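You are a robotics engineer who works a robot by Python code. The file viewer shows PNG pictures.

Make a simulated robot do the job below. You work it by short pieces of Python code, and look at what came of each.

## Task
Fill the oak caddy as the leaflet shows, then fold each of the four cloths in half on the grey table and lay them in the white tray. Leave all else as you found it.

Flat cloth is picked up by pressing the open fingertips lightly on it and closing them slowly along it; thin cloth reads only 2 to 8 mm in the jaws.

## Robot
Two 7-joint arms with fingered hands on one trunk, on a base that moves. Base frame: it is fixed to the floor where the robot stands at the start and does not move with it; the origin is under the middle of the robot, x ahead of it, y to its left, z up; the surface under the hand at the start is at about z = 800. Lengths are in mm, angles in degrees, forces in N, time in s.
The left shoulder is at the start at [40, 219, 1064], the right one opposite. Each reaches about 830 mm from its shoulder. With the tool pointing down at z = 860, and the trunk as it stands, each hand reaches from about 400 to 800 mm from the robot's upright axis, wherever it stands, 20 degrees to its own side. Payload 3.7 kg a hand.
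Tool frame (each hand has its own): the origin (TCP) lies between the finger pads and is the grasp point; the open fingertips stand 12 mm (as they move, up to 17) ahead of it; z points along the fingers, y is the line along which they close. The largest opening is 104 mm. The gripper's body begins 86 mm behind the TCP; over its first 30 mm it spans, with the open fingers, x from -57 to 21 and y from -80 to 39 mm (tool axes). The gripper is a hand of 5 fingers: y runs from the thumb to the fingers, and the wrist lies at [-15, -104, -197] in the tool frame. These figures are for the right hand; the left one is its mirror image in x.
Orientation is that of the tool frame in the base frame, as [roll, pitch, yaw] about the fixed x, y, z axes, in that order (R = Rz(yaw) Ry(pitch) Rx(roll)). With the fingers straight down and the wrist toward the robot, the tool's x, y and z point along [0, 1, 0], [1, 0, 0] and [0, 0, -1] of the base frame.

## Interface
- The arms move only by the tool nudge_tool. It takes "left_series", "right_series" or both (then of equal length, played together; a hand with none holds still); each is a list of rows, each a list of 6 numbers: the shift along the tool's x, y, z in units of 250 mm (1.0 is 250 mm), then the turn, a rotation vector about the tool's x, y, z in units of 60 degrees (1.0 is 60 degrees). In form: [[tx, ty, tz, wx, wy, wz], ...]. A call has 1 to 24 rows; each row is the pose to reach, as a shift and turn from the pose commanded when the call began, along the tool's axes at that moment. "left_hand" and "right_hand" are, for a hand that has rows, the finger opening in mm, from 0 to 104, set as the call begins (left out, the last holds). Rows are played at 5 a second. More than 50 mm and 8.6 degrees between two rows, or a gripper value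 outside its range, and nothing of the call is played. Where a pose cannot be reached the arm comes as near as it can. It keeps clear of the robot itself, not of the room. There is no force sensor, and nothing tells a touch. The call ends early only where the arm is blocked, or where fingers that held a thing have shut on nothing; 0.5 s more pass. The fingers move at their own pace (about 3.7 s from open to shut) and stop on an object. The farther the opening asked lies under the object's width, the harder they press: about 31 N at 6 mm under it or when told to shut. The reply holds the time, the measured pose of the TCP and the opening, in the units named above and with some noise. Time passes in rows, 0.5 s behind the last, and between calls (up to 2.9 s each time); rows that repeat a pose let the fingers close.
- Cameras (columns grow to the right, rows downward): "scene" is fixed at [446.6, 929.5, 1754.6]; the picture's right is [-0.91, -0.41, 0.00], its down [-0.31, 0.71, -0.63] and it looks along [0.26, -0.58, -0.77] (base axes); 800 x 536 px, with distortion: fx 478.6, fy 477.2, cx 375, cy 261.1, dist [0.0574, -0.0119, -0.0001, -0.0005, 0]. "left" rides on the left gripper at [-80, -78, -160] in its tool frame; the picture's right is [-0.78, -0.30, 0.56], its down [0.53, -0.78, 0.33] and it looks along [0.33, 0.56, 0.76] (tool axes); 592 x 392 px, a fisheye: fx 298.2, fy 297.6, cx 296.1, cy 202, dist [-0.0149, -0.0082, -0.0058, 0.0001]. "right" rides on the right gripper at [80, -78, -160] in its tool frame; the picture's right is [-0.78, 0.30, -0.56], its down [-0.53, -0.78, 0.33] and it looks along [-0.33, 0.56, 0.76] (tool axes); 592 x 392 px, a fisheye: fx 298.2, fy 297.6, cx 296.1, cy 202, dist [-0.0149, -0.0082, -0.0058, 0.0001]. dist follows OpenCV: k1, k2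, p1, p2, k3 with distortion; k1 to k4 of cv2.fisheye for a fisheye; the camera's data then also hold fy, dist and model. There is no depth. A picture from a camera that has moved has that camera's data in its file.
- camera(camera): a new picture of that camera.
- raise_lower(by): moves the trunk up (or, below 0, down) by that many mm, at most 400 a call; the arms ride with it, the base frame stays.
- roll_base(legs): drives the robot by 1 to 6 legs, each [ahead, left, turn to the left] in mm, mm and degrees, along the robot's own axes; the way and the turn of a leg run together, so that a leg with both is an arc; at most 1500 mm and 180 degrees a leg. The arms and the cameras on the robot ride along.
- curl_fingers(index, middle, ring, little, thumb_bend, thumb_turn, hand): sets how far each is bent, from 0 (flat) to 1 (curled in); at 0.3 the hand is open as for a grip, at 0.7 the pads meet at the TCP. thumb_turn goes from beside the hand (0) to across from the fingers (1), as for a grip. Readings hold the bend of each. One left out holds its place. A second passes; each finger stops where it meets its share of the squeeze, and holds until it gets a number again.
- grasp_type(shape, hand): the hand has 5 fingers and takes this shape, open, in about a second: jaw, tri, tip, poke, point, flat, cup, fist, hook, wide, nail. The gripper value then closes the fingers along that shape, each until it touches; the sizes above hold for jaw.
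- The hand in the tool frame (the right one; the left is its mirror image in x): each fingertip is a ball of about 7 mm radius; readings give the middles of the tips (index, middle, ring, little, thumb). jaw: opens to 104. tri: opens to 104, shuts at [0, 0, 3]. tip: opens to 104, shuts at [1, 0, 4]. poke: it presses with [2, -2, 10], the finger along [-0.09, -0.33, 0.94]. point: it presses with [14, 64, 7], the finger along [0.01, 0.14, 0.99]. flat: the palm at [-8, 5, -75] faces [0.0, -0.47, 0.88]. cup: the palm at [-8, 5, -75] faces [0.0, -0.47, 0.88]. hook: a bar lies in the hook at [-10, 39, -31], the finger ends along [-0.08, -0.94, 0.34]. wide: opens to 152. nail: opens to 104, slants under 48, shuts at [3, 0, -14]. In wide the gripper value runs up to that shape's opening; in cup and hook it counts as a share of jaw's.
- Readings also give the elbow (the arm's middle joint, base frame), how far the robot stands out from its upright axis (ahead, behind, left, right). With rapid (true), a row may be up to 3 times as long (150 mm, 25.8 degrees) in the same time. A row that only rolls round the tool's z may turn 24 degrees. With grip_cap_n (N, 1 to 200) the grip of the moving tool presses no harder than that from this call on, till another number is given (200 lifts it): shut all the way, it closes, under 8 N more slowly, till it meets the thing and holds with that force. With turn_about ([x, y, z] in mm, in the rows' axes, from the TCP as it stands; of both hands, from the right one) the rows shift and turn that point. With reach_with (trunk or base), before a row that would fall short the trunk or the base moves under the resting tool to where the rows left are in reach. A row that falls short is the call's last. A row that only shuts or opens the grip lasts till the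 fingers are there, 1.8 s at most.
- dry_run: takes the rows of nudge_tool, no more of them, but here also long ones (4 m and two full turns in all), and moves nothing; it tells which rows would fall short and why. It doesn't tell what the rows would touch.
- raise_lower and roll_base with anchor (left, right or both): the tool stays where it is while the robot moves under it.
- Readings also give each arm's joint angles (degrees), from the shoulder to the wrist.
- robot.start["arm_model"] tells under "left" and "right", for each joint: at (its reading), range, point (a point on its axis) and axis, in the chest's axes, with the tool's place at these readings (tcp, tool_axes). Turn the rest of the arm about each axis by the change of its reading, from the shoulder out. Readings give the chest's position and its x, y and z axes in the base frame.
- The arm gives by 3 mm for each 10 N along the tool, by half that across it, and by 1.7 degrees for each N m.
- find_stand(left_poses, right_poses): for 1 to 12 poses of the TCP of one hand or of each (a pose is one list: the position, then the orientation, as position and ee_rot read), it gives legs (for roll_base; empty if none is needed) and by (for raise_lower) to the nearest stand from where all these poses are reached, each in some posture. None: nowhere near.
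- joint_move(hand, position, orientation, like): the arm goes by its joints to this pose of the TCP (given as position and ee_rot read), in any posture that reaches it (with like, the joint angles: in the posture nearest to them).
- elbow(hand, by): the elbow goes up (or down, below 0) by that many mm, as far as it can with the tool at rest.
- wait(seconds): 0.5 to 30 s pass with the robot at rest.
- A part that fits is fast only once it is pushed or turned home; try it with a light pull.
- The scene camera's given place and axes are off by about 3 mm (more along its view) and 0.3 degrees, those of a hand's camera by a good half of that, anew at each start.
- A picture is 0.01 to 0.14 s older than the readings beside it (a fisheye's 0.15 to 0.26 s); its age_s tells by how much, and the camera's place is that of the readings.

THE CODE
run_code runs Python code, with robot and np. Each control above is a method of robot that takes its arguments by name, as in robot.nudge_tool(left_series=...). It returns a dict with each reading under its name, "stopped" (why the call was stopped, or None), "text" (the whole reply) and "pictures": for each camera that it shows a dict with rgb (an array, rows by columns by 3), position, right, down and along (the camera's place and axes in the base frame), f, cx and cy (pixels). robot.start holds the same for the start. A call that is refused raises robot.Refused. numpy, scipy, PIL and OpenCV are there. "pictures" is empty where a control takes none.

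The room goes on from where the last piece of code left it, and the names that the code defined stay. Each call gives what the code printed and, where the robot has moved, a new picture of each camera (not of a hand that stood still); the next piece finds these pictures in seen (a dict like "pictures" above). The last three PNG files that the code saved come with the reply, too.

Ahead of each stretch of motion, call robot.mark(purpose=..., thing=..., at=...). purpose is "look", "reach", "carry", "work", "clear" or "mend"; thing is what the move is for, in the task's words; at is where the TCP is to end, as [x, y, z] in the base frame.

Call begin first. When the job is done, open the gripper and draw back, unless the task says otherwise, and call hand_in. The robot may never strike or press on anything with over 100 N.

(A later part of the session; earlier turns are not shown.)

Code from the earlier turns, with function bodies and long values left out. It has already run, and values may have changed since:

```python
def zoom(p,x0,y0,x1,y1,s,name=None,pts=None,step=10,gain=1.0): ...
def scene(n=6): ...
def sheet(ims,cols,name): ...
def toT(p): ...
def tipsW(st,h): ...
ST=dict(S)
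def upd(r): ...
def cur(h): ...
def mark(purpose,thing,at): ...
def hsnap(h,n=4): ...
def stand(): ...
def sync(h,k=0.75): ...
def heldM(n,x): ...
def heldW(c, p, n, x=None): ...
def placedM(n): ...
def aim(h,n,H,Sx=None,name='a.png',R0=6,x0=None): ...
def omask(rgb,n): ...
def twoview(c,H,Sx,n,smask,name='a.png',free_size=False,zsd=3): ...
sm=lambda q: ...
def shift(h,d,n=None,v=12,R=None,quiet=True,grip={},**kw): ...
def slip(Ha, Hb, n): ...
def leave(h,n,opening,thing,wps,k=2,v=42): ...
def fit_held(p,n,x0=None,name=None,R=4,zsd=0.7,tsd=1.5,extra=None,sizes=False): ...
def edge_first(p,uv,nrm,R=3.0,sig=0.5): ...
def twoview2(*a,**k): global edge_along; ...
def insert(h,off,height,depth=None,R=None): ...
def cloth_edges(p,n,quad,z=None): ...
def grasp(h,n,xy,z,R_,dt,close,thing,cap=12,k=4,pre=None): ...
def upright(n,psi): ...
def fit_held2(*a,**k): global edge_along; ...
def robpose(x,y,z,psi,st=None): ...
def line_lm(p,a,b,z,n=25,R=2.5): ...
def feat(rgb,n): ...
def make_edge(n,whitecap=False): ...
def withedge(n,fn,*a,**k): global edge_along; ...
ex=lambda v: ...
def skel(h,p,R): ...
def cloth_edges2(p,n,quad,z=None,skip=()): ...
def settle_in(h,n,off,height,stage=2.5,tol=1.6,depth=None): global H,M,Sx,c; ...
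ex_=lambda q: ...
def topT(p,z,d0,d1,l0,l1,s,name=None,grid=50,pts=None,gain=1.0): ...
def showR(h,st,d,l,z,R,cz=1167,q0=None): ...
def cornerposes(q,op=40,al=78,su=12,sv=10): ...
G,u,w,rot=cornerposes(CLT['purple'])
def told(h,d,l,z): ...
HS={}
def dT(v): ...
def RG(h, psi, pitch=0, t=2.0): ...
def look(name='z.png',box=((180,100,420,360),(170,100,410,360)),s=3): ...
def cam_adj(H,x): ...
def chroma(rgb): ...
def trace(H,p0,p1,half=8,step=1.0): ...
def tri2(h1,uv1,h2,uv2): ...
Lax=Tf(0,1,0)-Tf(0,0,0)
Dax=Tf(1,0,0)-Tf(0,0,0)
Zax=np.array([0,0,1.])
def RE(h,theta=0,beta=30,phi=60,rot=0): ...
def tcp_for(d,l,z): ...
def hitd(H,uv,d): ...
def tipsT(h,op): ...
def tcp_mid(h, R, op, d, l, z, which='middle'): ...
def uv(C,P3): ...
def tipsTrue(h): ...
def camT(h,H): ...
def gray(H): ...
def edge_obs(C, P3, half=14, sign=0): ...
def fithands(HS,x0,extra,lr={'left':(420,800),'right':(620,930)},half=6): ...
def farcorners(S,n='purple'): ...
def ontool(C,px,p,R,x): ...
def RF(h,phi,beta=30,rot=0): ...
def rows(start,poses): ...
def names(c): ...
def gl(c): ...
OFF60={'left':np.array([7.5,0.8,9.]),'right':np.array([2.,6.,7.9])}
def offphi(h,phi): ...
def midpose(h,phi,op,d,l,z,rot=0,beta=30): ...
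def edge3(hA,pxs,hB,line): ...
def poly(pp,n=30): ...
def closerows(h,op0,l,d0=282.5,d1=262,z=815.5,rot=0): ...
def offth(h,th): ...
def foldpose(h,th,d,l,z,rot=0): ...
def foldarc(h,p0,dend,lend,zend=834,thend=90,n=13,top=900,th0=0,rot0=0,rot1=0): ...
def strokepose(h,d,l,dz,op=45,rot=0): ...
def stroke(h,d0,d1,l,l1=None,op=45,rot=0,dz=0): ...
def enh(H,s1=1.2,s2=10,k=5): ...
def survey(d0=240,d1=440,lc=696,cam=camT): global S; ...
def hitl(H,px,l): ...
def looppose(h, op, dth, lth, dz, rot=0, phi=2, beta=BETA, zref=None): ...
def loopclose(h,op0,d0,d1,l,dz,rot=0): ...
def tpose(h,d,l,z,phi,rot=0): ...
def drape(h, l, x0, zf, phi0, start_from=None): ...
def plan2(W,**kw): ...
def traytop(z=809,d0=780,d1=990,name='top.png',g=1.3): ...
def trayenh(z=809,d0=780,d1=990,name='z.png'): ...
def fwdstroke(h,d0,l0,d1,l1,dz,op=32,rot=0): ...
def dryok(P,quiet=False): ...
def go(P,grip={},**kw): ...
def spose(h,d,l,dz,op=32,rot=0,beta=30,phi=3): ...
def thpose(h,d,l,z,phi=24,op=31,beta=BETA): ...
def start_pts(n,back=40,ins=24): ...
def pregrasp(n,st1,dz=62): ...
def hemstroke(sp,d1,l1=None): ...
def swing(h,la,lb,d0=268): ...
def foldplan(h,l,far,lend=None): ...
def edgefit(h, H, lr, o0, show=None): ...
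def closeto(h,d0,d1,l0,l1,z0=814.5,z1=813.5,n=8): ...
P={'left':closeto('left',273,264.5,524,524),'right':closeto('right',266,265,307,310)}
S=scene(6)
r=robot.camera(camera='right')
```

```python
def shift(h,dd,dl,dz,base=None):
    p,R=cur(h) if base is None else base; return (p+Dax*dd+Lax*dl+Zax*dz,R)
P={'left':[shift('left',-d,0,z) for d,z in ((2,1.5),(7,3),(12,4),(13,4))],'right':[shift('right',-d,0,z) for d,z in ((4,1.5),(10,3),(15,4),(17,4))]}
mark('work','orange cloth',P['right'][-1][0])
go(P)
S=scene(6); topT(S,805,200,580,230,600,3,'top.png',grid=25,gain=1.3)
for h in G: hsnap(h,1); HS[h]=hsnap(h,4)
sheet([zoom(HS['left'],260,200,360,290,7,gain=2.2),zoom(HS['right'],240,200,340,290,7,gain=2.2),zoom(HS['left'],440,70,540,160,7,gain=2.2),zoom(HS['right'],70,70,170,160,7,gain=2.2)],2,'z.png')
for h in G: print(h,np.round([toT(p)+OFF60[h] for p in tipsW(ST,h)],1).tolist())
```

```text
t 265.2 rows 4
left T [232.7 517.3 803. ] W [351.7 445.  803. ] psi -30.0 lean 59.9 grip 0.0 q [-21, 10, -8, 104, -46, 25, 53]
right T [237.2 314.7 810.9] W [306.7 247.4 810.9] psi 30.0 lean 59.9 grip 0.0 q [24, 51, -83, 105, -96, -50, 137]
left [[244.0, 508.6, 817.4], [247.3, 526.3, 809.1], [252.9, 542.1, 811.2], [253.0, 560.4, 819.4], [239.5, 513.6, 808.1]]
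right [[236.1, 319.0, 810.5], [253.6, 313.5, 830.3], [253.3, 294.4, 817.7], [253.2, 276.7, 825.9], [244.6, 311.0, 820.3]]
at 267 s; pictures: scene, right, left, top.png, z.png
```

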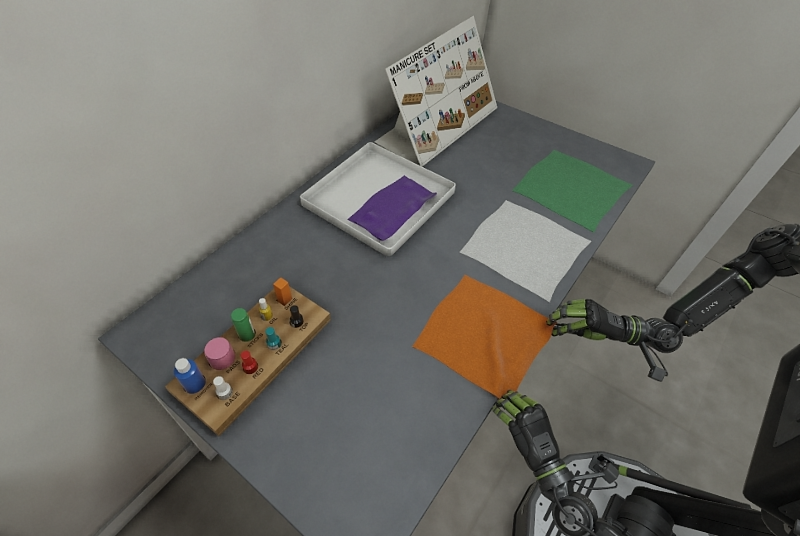

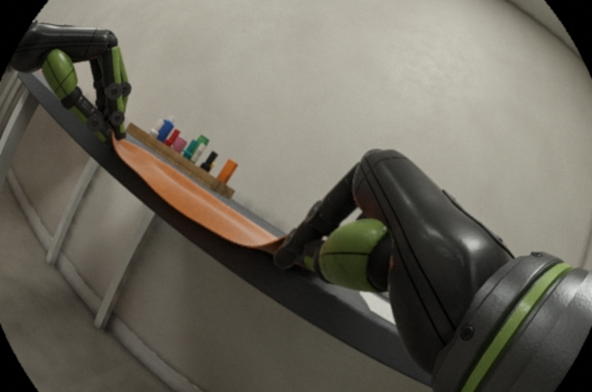

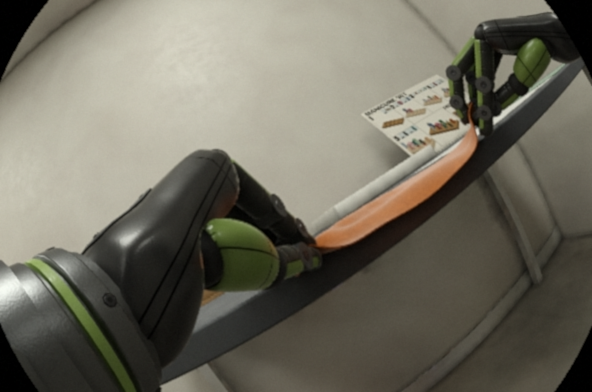

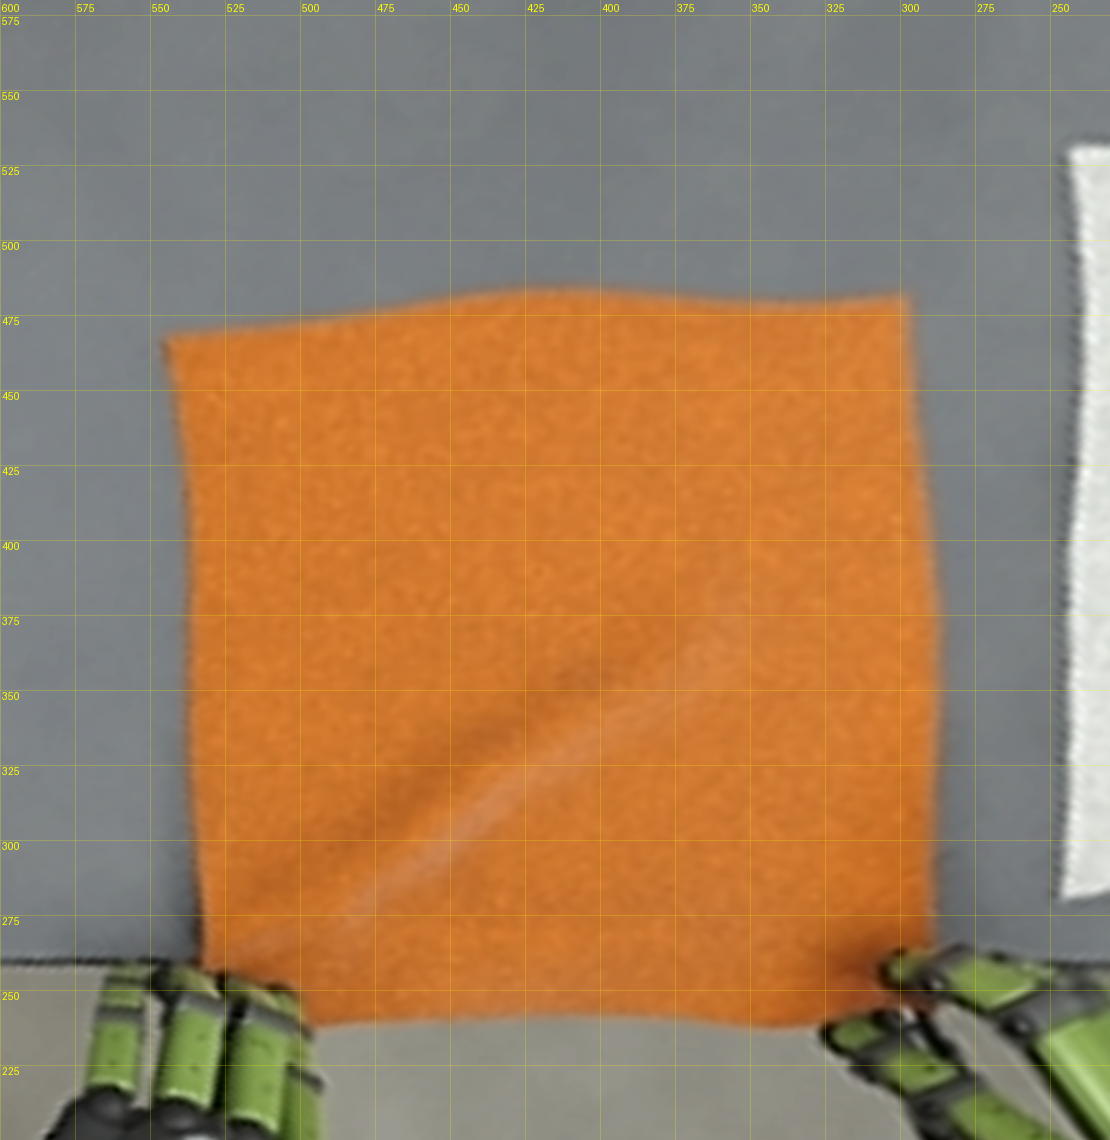

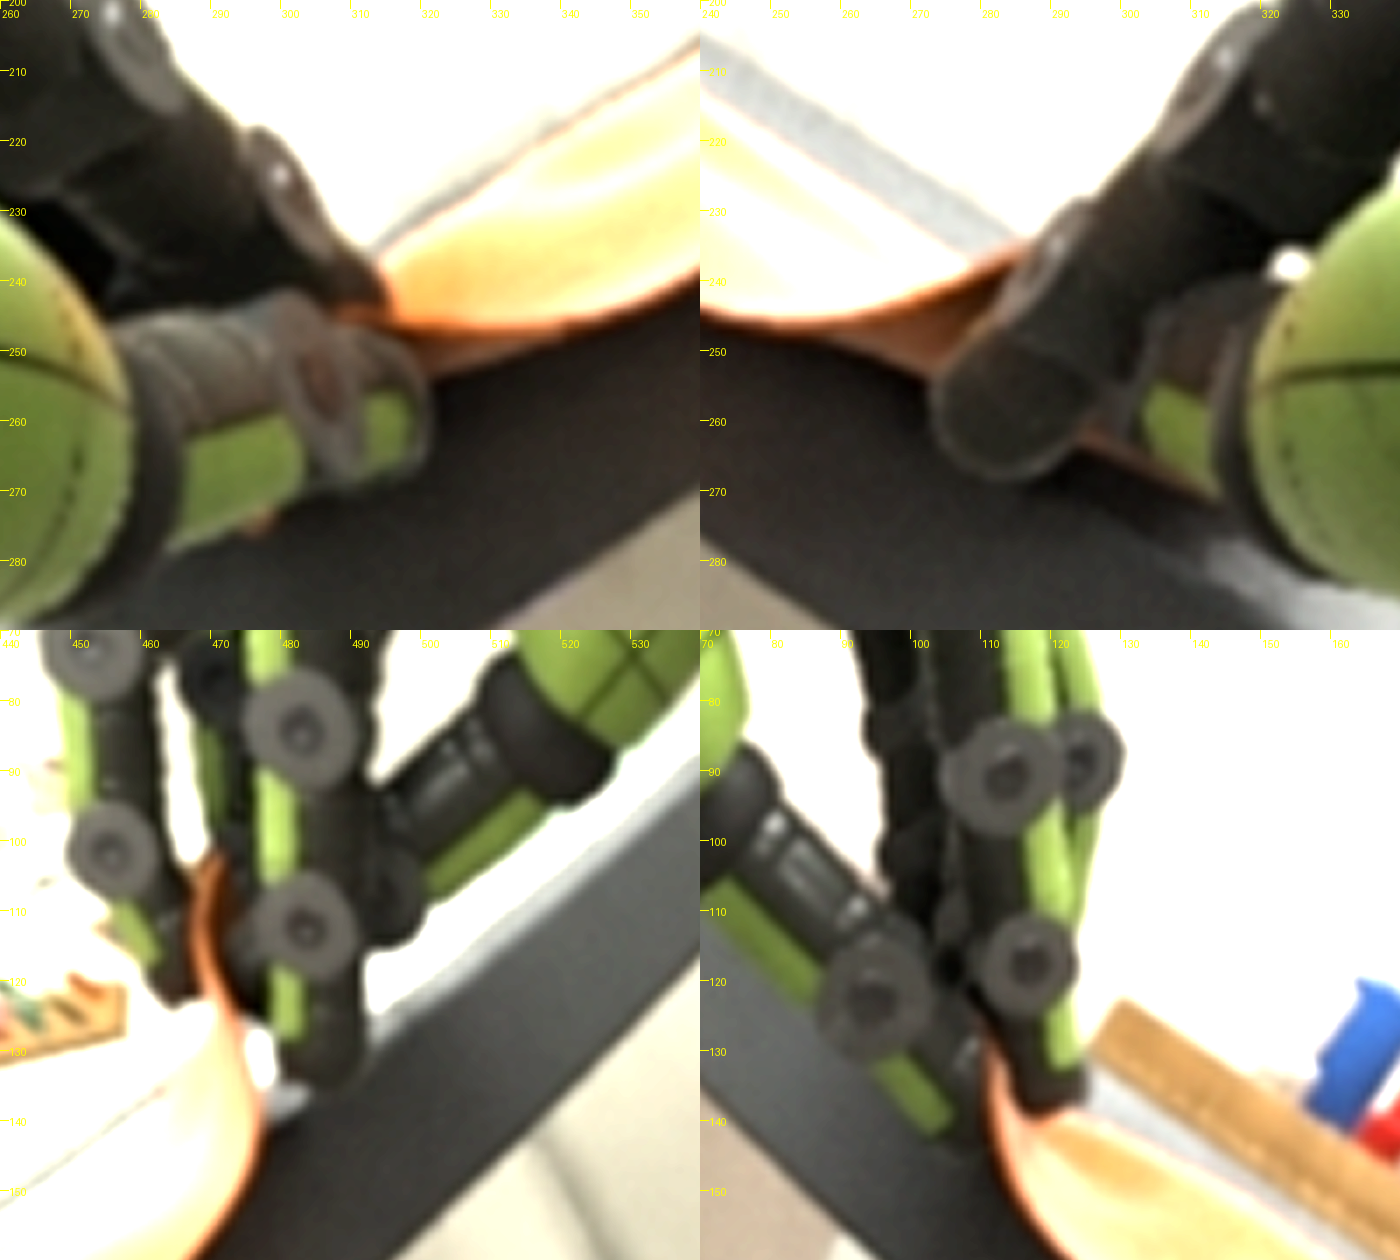

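```python
h='right'; p0,R0=cur(h); pe,Re_=midpose(h,60,45,259,304,819); 
r1=[(p0+(pe-p0)*f,R0) for f in (0,0.05,0.2,0.38,0.56,0.74,0.9,1.0)]
r2=[midpose(h,60,45,d,304,z) for d,z in ((267,818),(277,817),(281,816.5))]
mark('mend','orange cloth',r2[-1][0])
go({h:r1+r2},{h:45})
S=scene(6); topT(S,805,200,580,230,600,3,'top.png',grid=25,gain=1.3)
for h in G: hsnap(h,1); HS[h]=hsnap(h,4)
sheet([zoom(HS['left'],260,200,360,290,7,gain=2.2),zoom(HS['right'],230,190,350,320,5.3,gain=2.2),zoom(HS['left'],440,70,550,170,6.3,gain=2.2),zoom(HS['right'],70,70,170,160,7,gain=2.2)],2,'z.png')
for h in G: print(h,np.round([toT(p)+OFF60[h] for p in tipsW(ST,h)],1).tolist())
```

```text
t 270.2 rows 11
right T [260.1 303.1 791.1] W [326.1 230.6 791.1] psi 30.0 lean 59.9 grip 43.8 q [25, 49, -83, 97, -99, -50, 144]
left [[243.6, 510.0, 815.8], [247.2, 526.2, 809.1], [252.7, 541.9, 811.3], [252.8, 560.2, 819.5], [240.5, 514.4, 807.8]]
right [[273.2, 318.1, 816.4], [280.9, 304.0, 817.4], [286.7, 288.2, 820.2], [286.3, 270.7, 827.0], [249.4, 298.6, 766.0]]
at 270 s; pictures: scene, right, top.png, z.png
```

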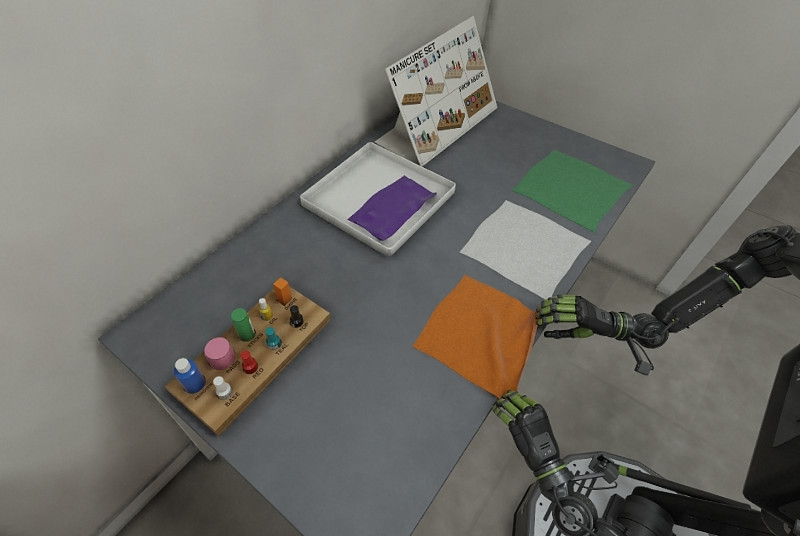

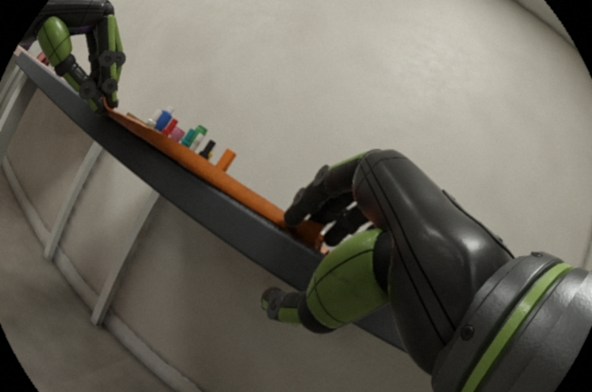

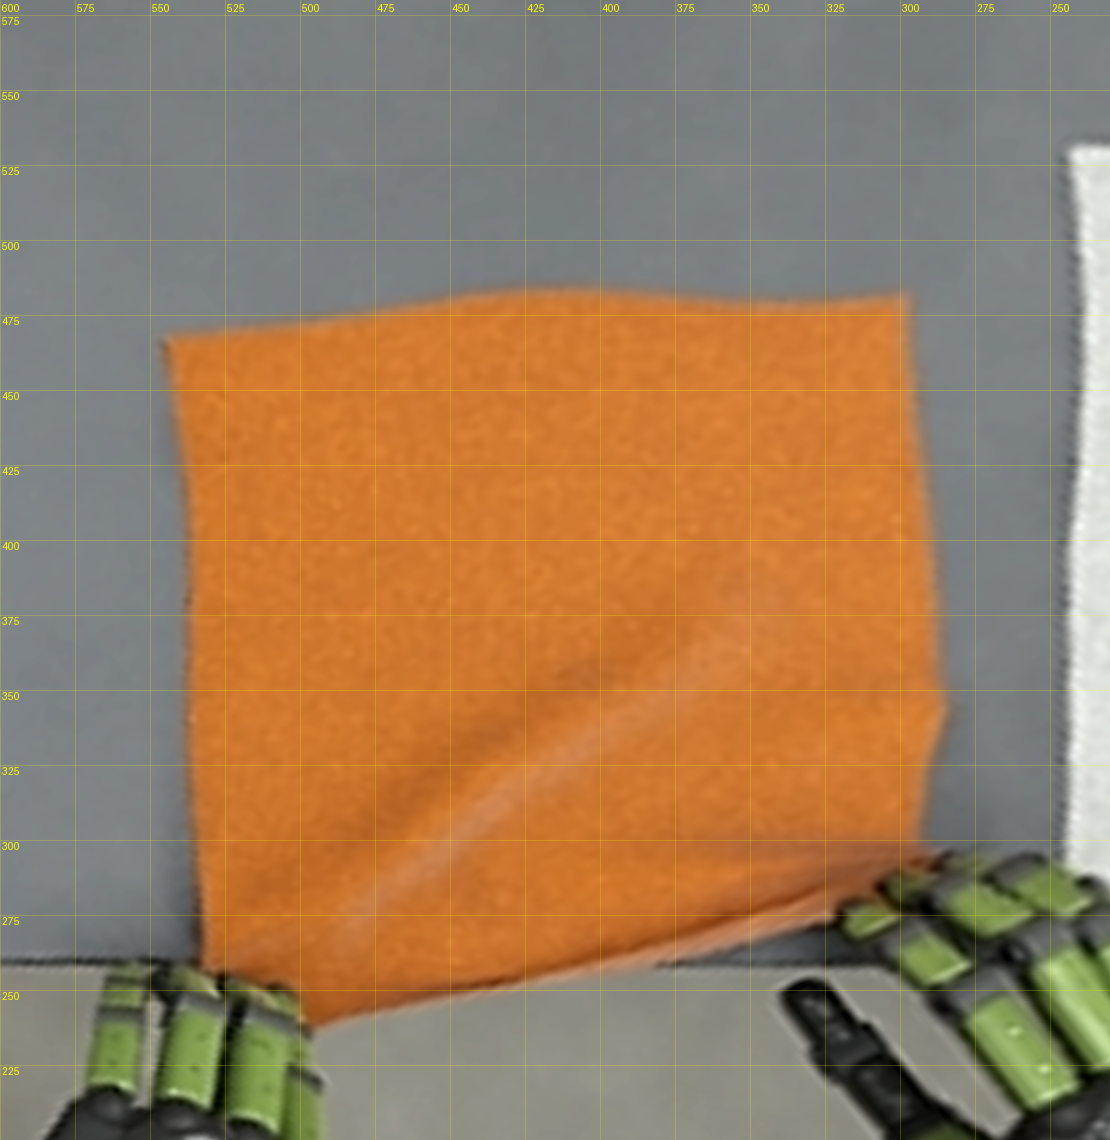

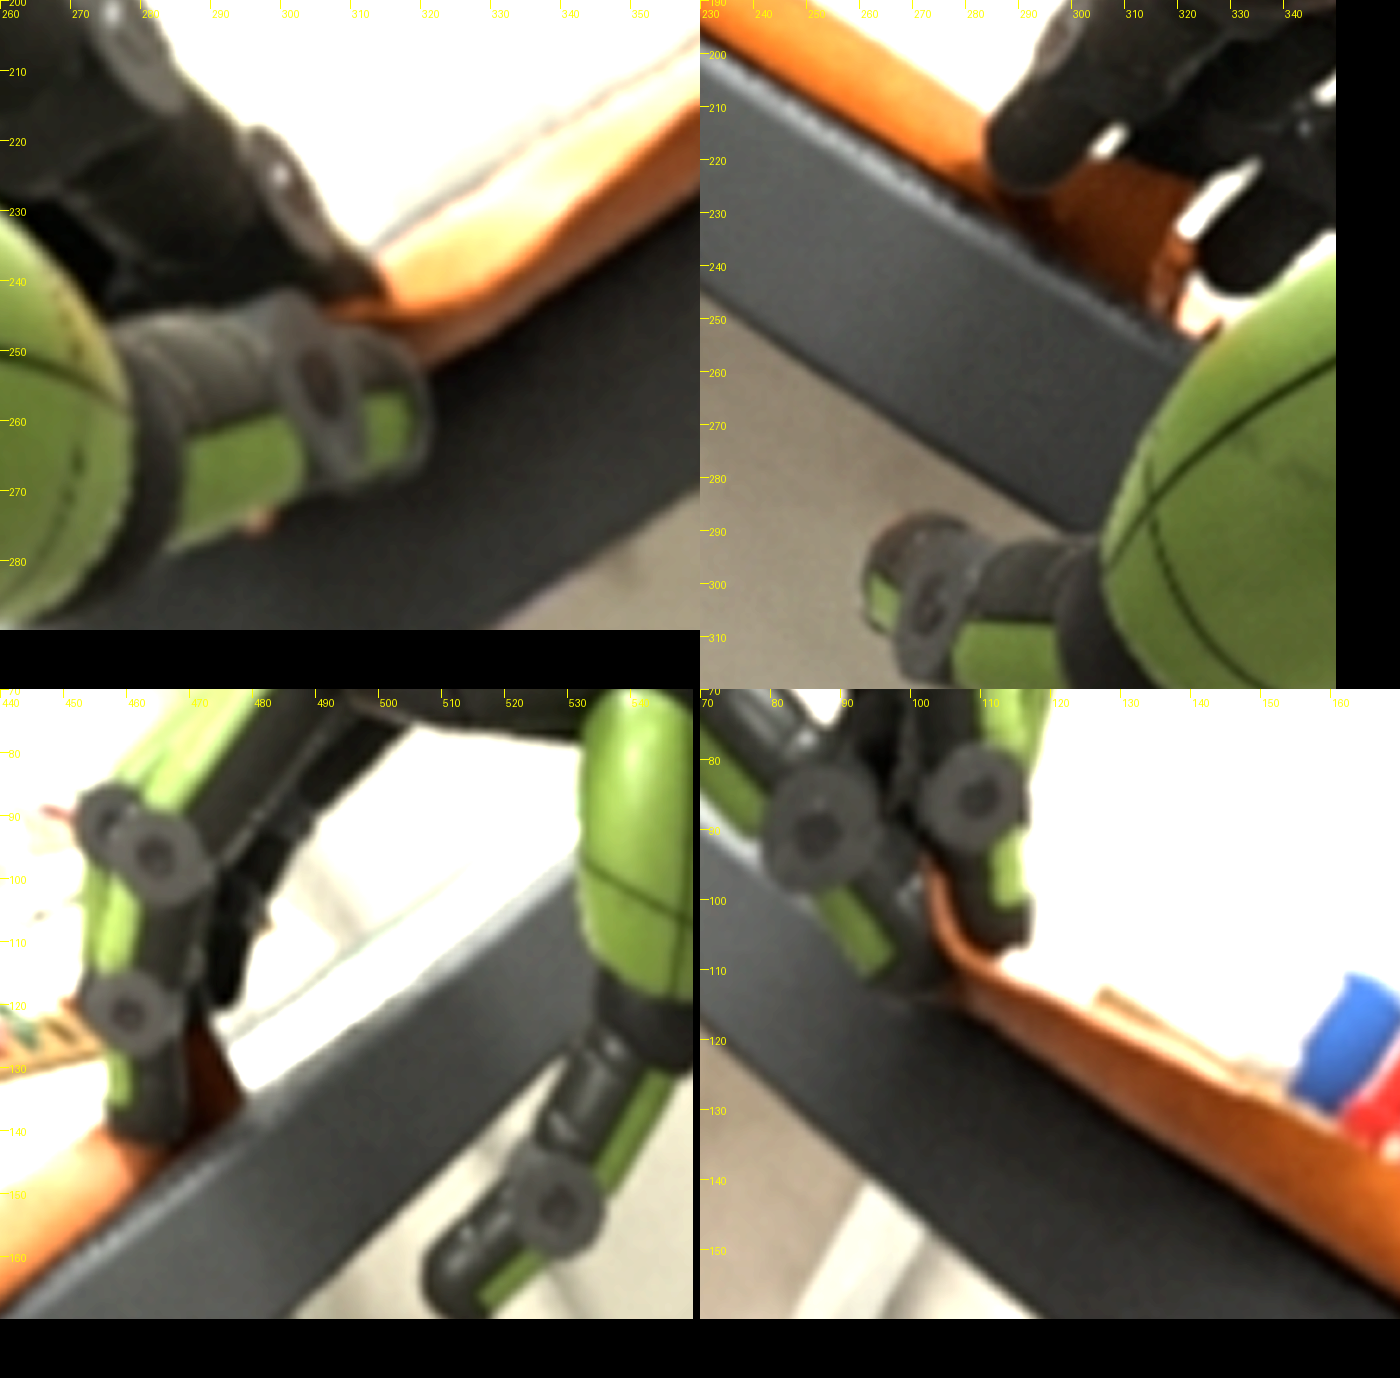

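```python
h='right'
rr=[midpose(h,60,45,d,l,z) for d,l,z in ((281,304.5,813.5),(276,305,812.3),(268,305,812.3),(259,305,812.3),(249,305,812.3),(240,305,813),(234,305,816),(234,305,822))]
mark('mend','orange cloth',rr[-1][0])
go({h:rr})
def lookhem():
    global S
    S=scene(6); topT(S,805,200,580,int(stand()[1])-185,int(stand()[1])+185,3,'top.png',grid=25,gain=1.3)
    for h in G: hsnap(h,1); HS[h]=hsnap(h,4)
    sheet([zoom(HS['left'],240,190,380,320,5,gain=2),zoom(HS['right'],210,190,350,320,5,gain=2),zoom(HS['left'],420,70,560,200,5,gain=2),zoom(HS['right'],40,70,180,200,5,gain=2)],2,'z.png')
    for h in G: print(h,np.round([toT(p)+OFF60[h] for p in tipsW(ST,h)],1).tolist())
lookhem()
```

```text
t 272.0 rows 8
right T [213.2 303.7 795.7] W [280.8 242.6 795.7] psi 30.2 lean 59.9 grip 44.1 q [22, 52, -86, 104, -99, -54, 139]
left [[243.5, 510.0, 815.6], [247.0, 526.1, 808.9], [252.6, 541.9, 811.1], [252.6, 560.2, 819.3], [240.4, 514.4, 807.6]]
right [[226.3, 318.7, 820.9], [234.0, 304.6, 822.0], [240.9, 288.7, 823.3], [239.5, 271.3, 831.7], [202.6, 299.2, 770.6]]
at 272 s; pictures: scene, right, top.png, z.png
```

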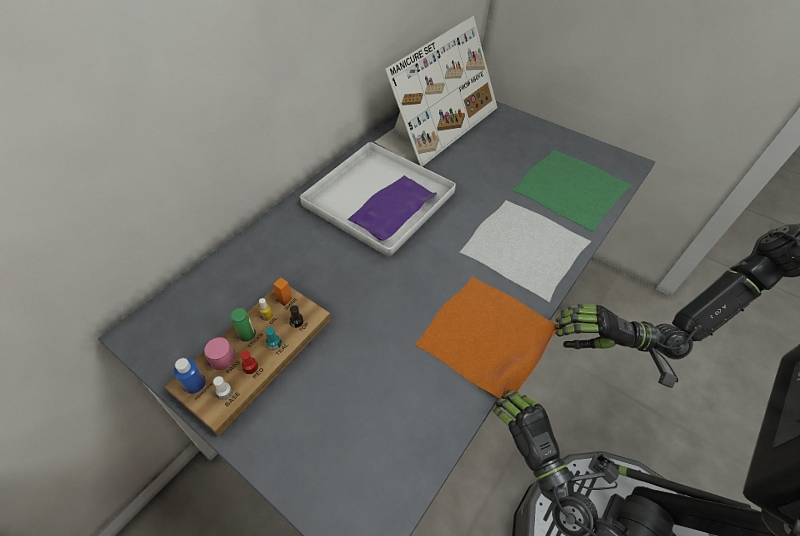

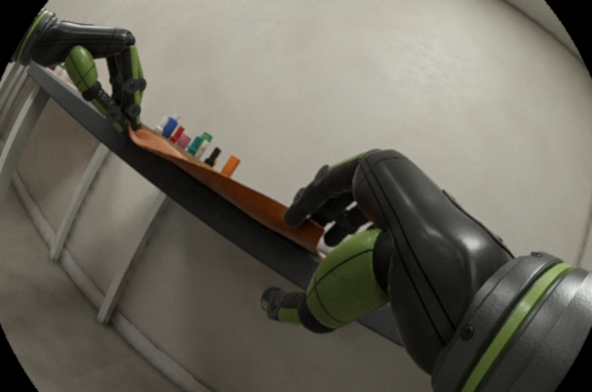

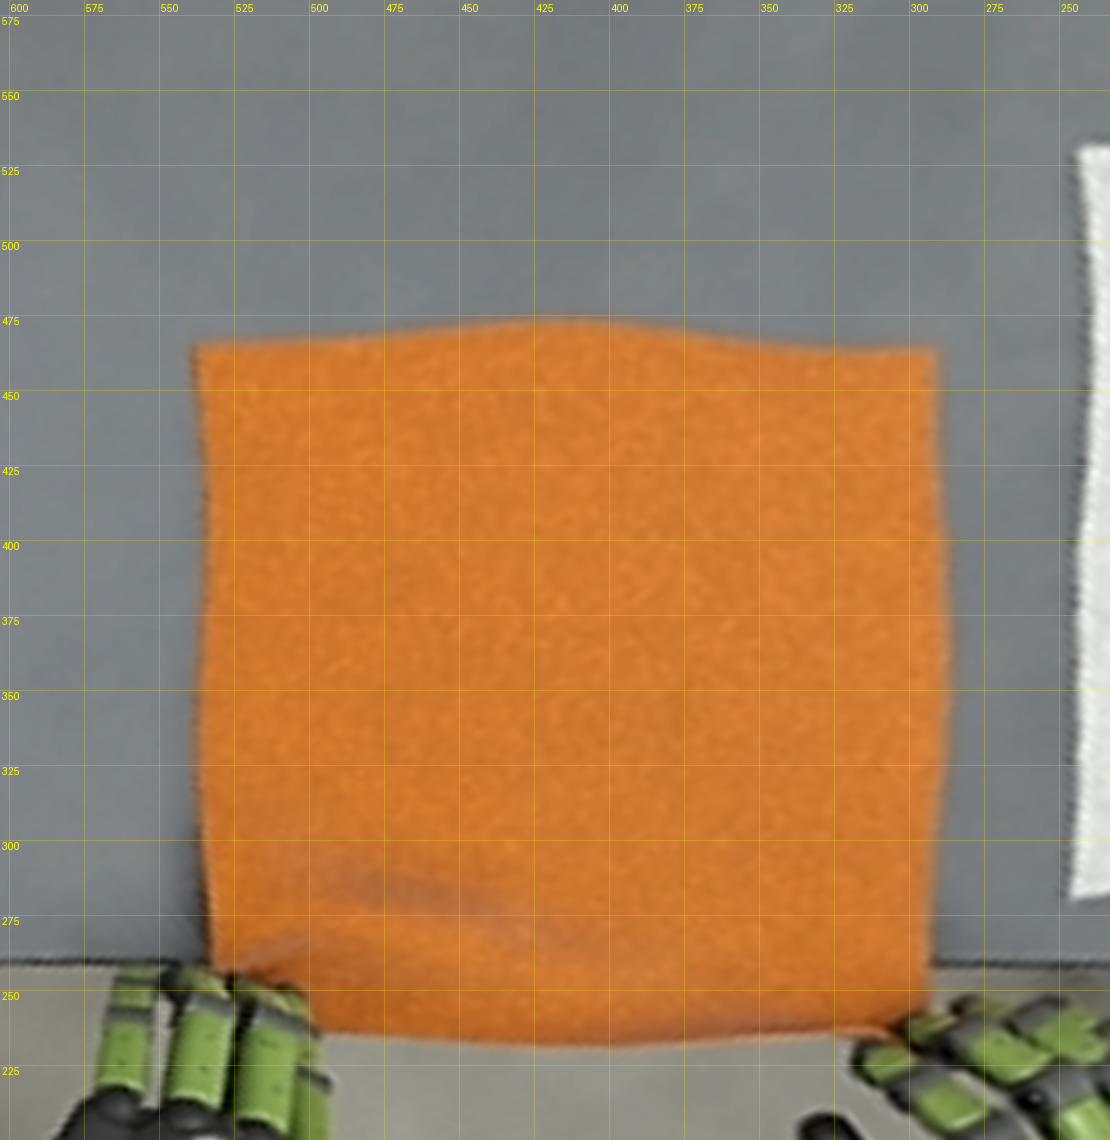

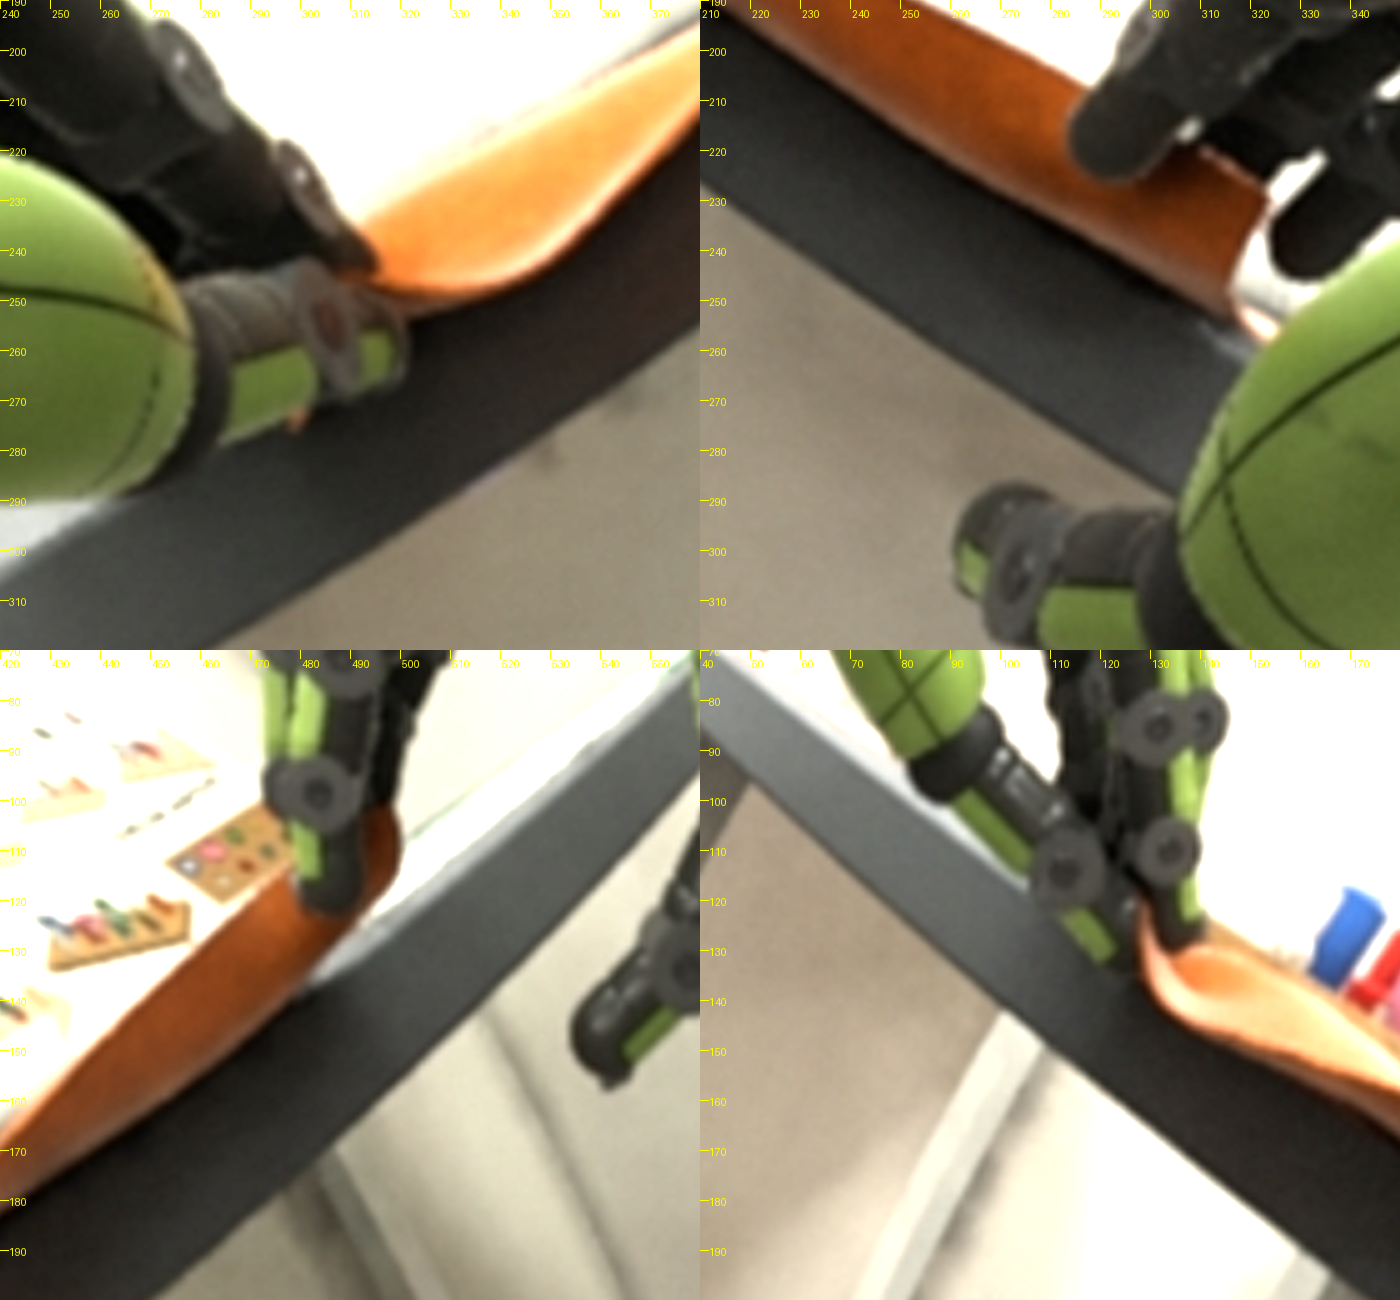

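```python
h='right'
rr=[]
for i in range(9):
    op=max(0,45-5.6*(i+1.6)); rr.append(midpose(h,60,op,234,305,822))
mark('mend','orange cloth',rr[-1][0])
go({h:rr+[rr[-1]]},{h:0})
lookhem()
```

```text
t 274.6 rows 10
right T [222.9 309.7 815.9] W [291.6 246.1 815.9] psi 30.0 lean 59.9 grip 0.0 q [23, 53, -84, 108, -96, -52, 136]
left [[243.6, 509.9, 815.7], [247.2, 526.1, 809.0], [252.7, 541.8, 811.2], [252.8, 560.2, 819.4], [240.6, 514.3, 807.7]]
right [[223.3, 318.9, 816.7], [233.2, 301.8, 816.6], [237.4, 287.1, 818.0], [235.9, 268.6, 824.7], [224.8, 310.1, 817.5]]
at 275 s; pictures: scene, right, top.png, z.png
```

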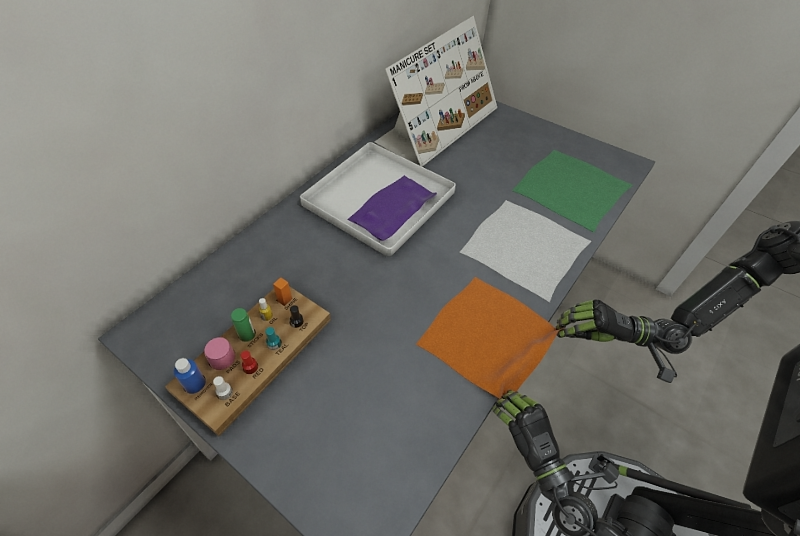

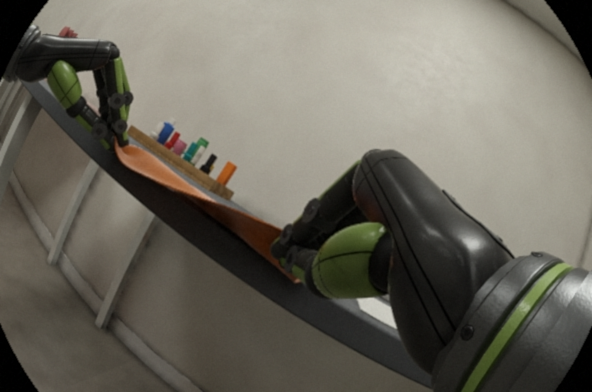

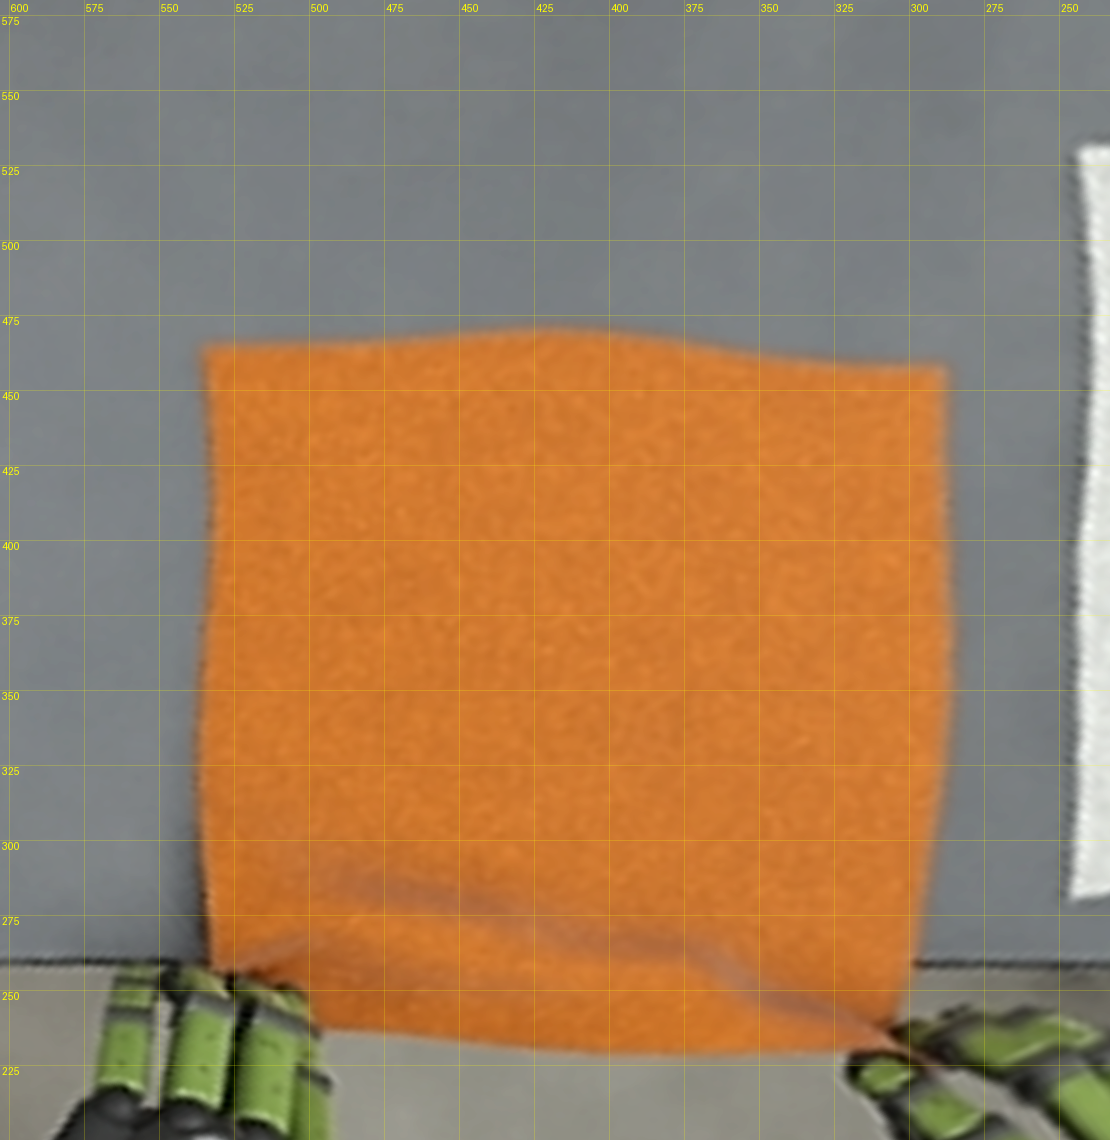

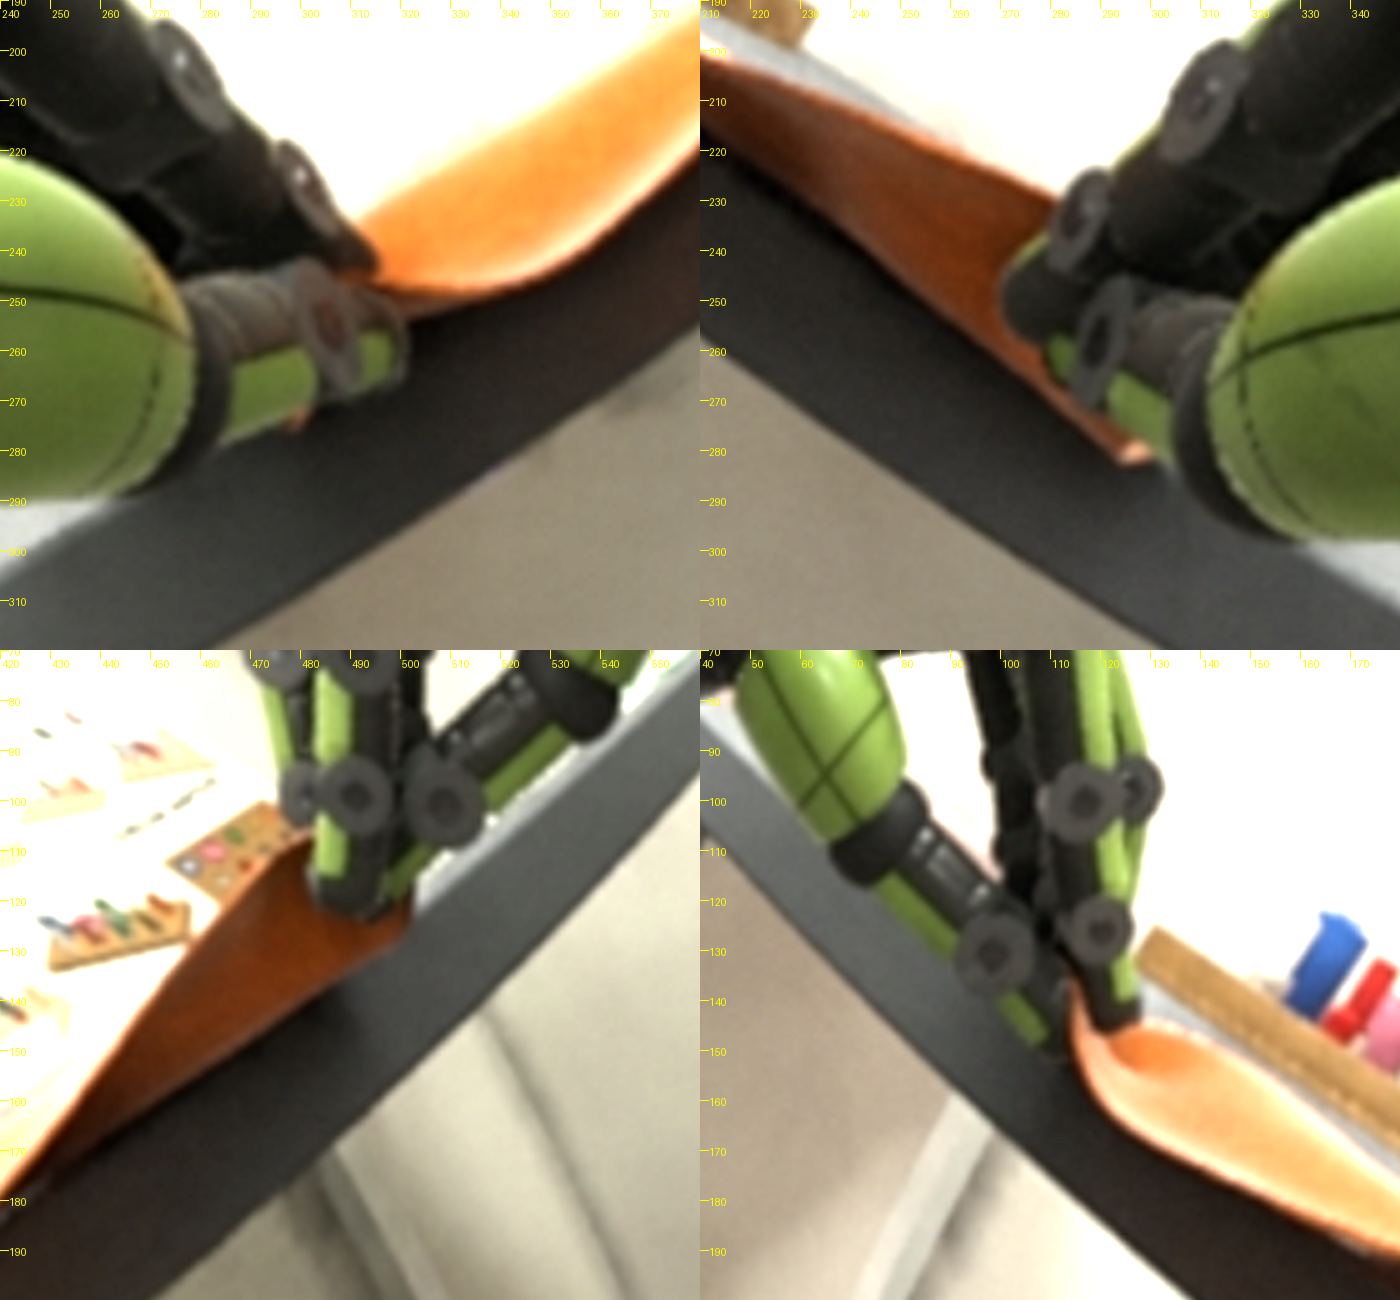

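```python
for h in G: sync(h)
def trueT(h,o=None): return toT(cur(h)[0])+(OFF60[h] if o is None else o)
tg={'left':np.array([197.5,518,839.]),'right':np.array([186.5,310,841.])}
P={}
for h in G:
    a=trueT(h); P[h]=[foldpose(h,0,*(a+(tg[h]-a)*np.array([f,f,g]))) for f,g in ((0.12,0.25),(0.42,0.58),(0.75,0.85),(0.95,0.98),(1,1))]
mark('work','orange cloth',P['right'][-1][0])
go(P)
lookhem()
```

```text
t 276.2 rows 5
left T [189.8 517.2 829.7] W [310.1 455.4 829.7] psi -30.0 lean 59.8 grip 0.0 q [-30, 12, -8, 114, -46, 22, 53]
right T [186.7 308.5 839.3] W [256.2 253.7 839.3] psi 30.2 lean 59.9 grip 0.0 q [19, 57, -84, 116, -95, -54, 130]
left [[200.9, 510.1, 842.5], [204.4, 526.3, 835.8], [209.9, 542.1, 838.0], [210.0, 560.4, 846.2], [197.8, 514.5, 834.5]]
right [[187.0, 317.4, 840.7], [196.3, 301.5, 839.6], [201.2, 285.8, 841.5], [199.7, 267.4, 848.2], [188.7, 310.2, 840.8]]
at 276 s; pictures: scene, right, left, top.png, z.png
```

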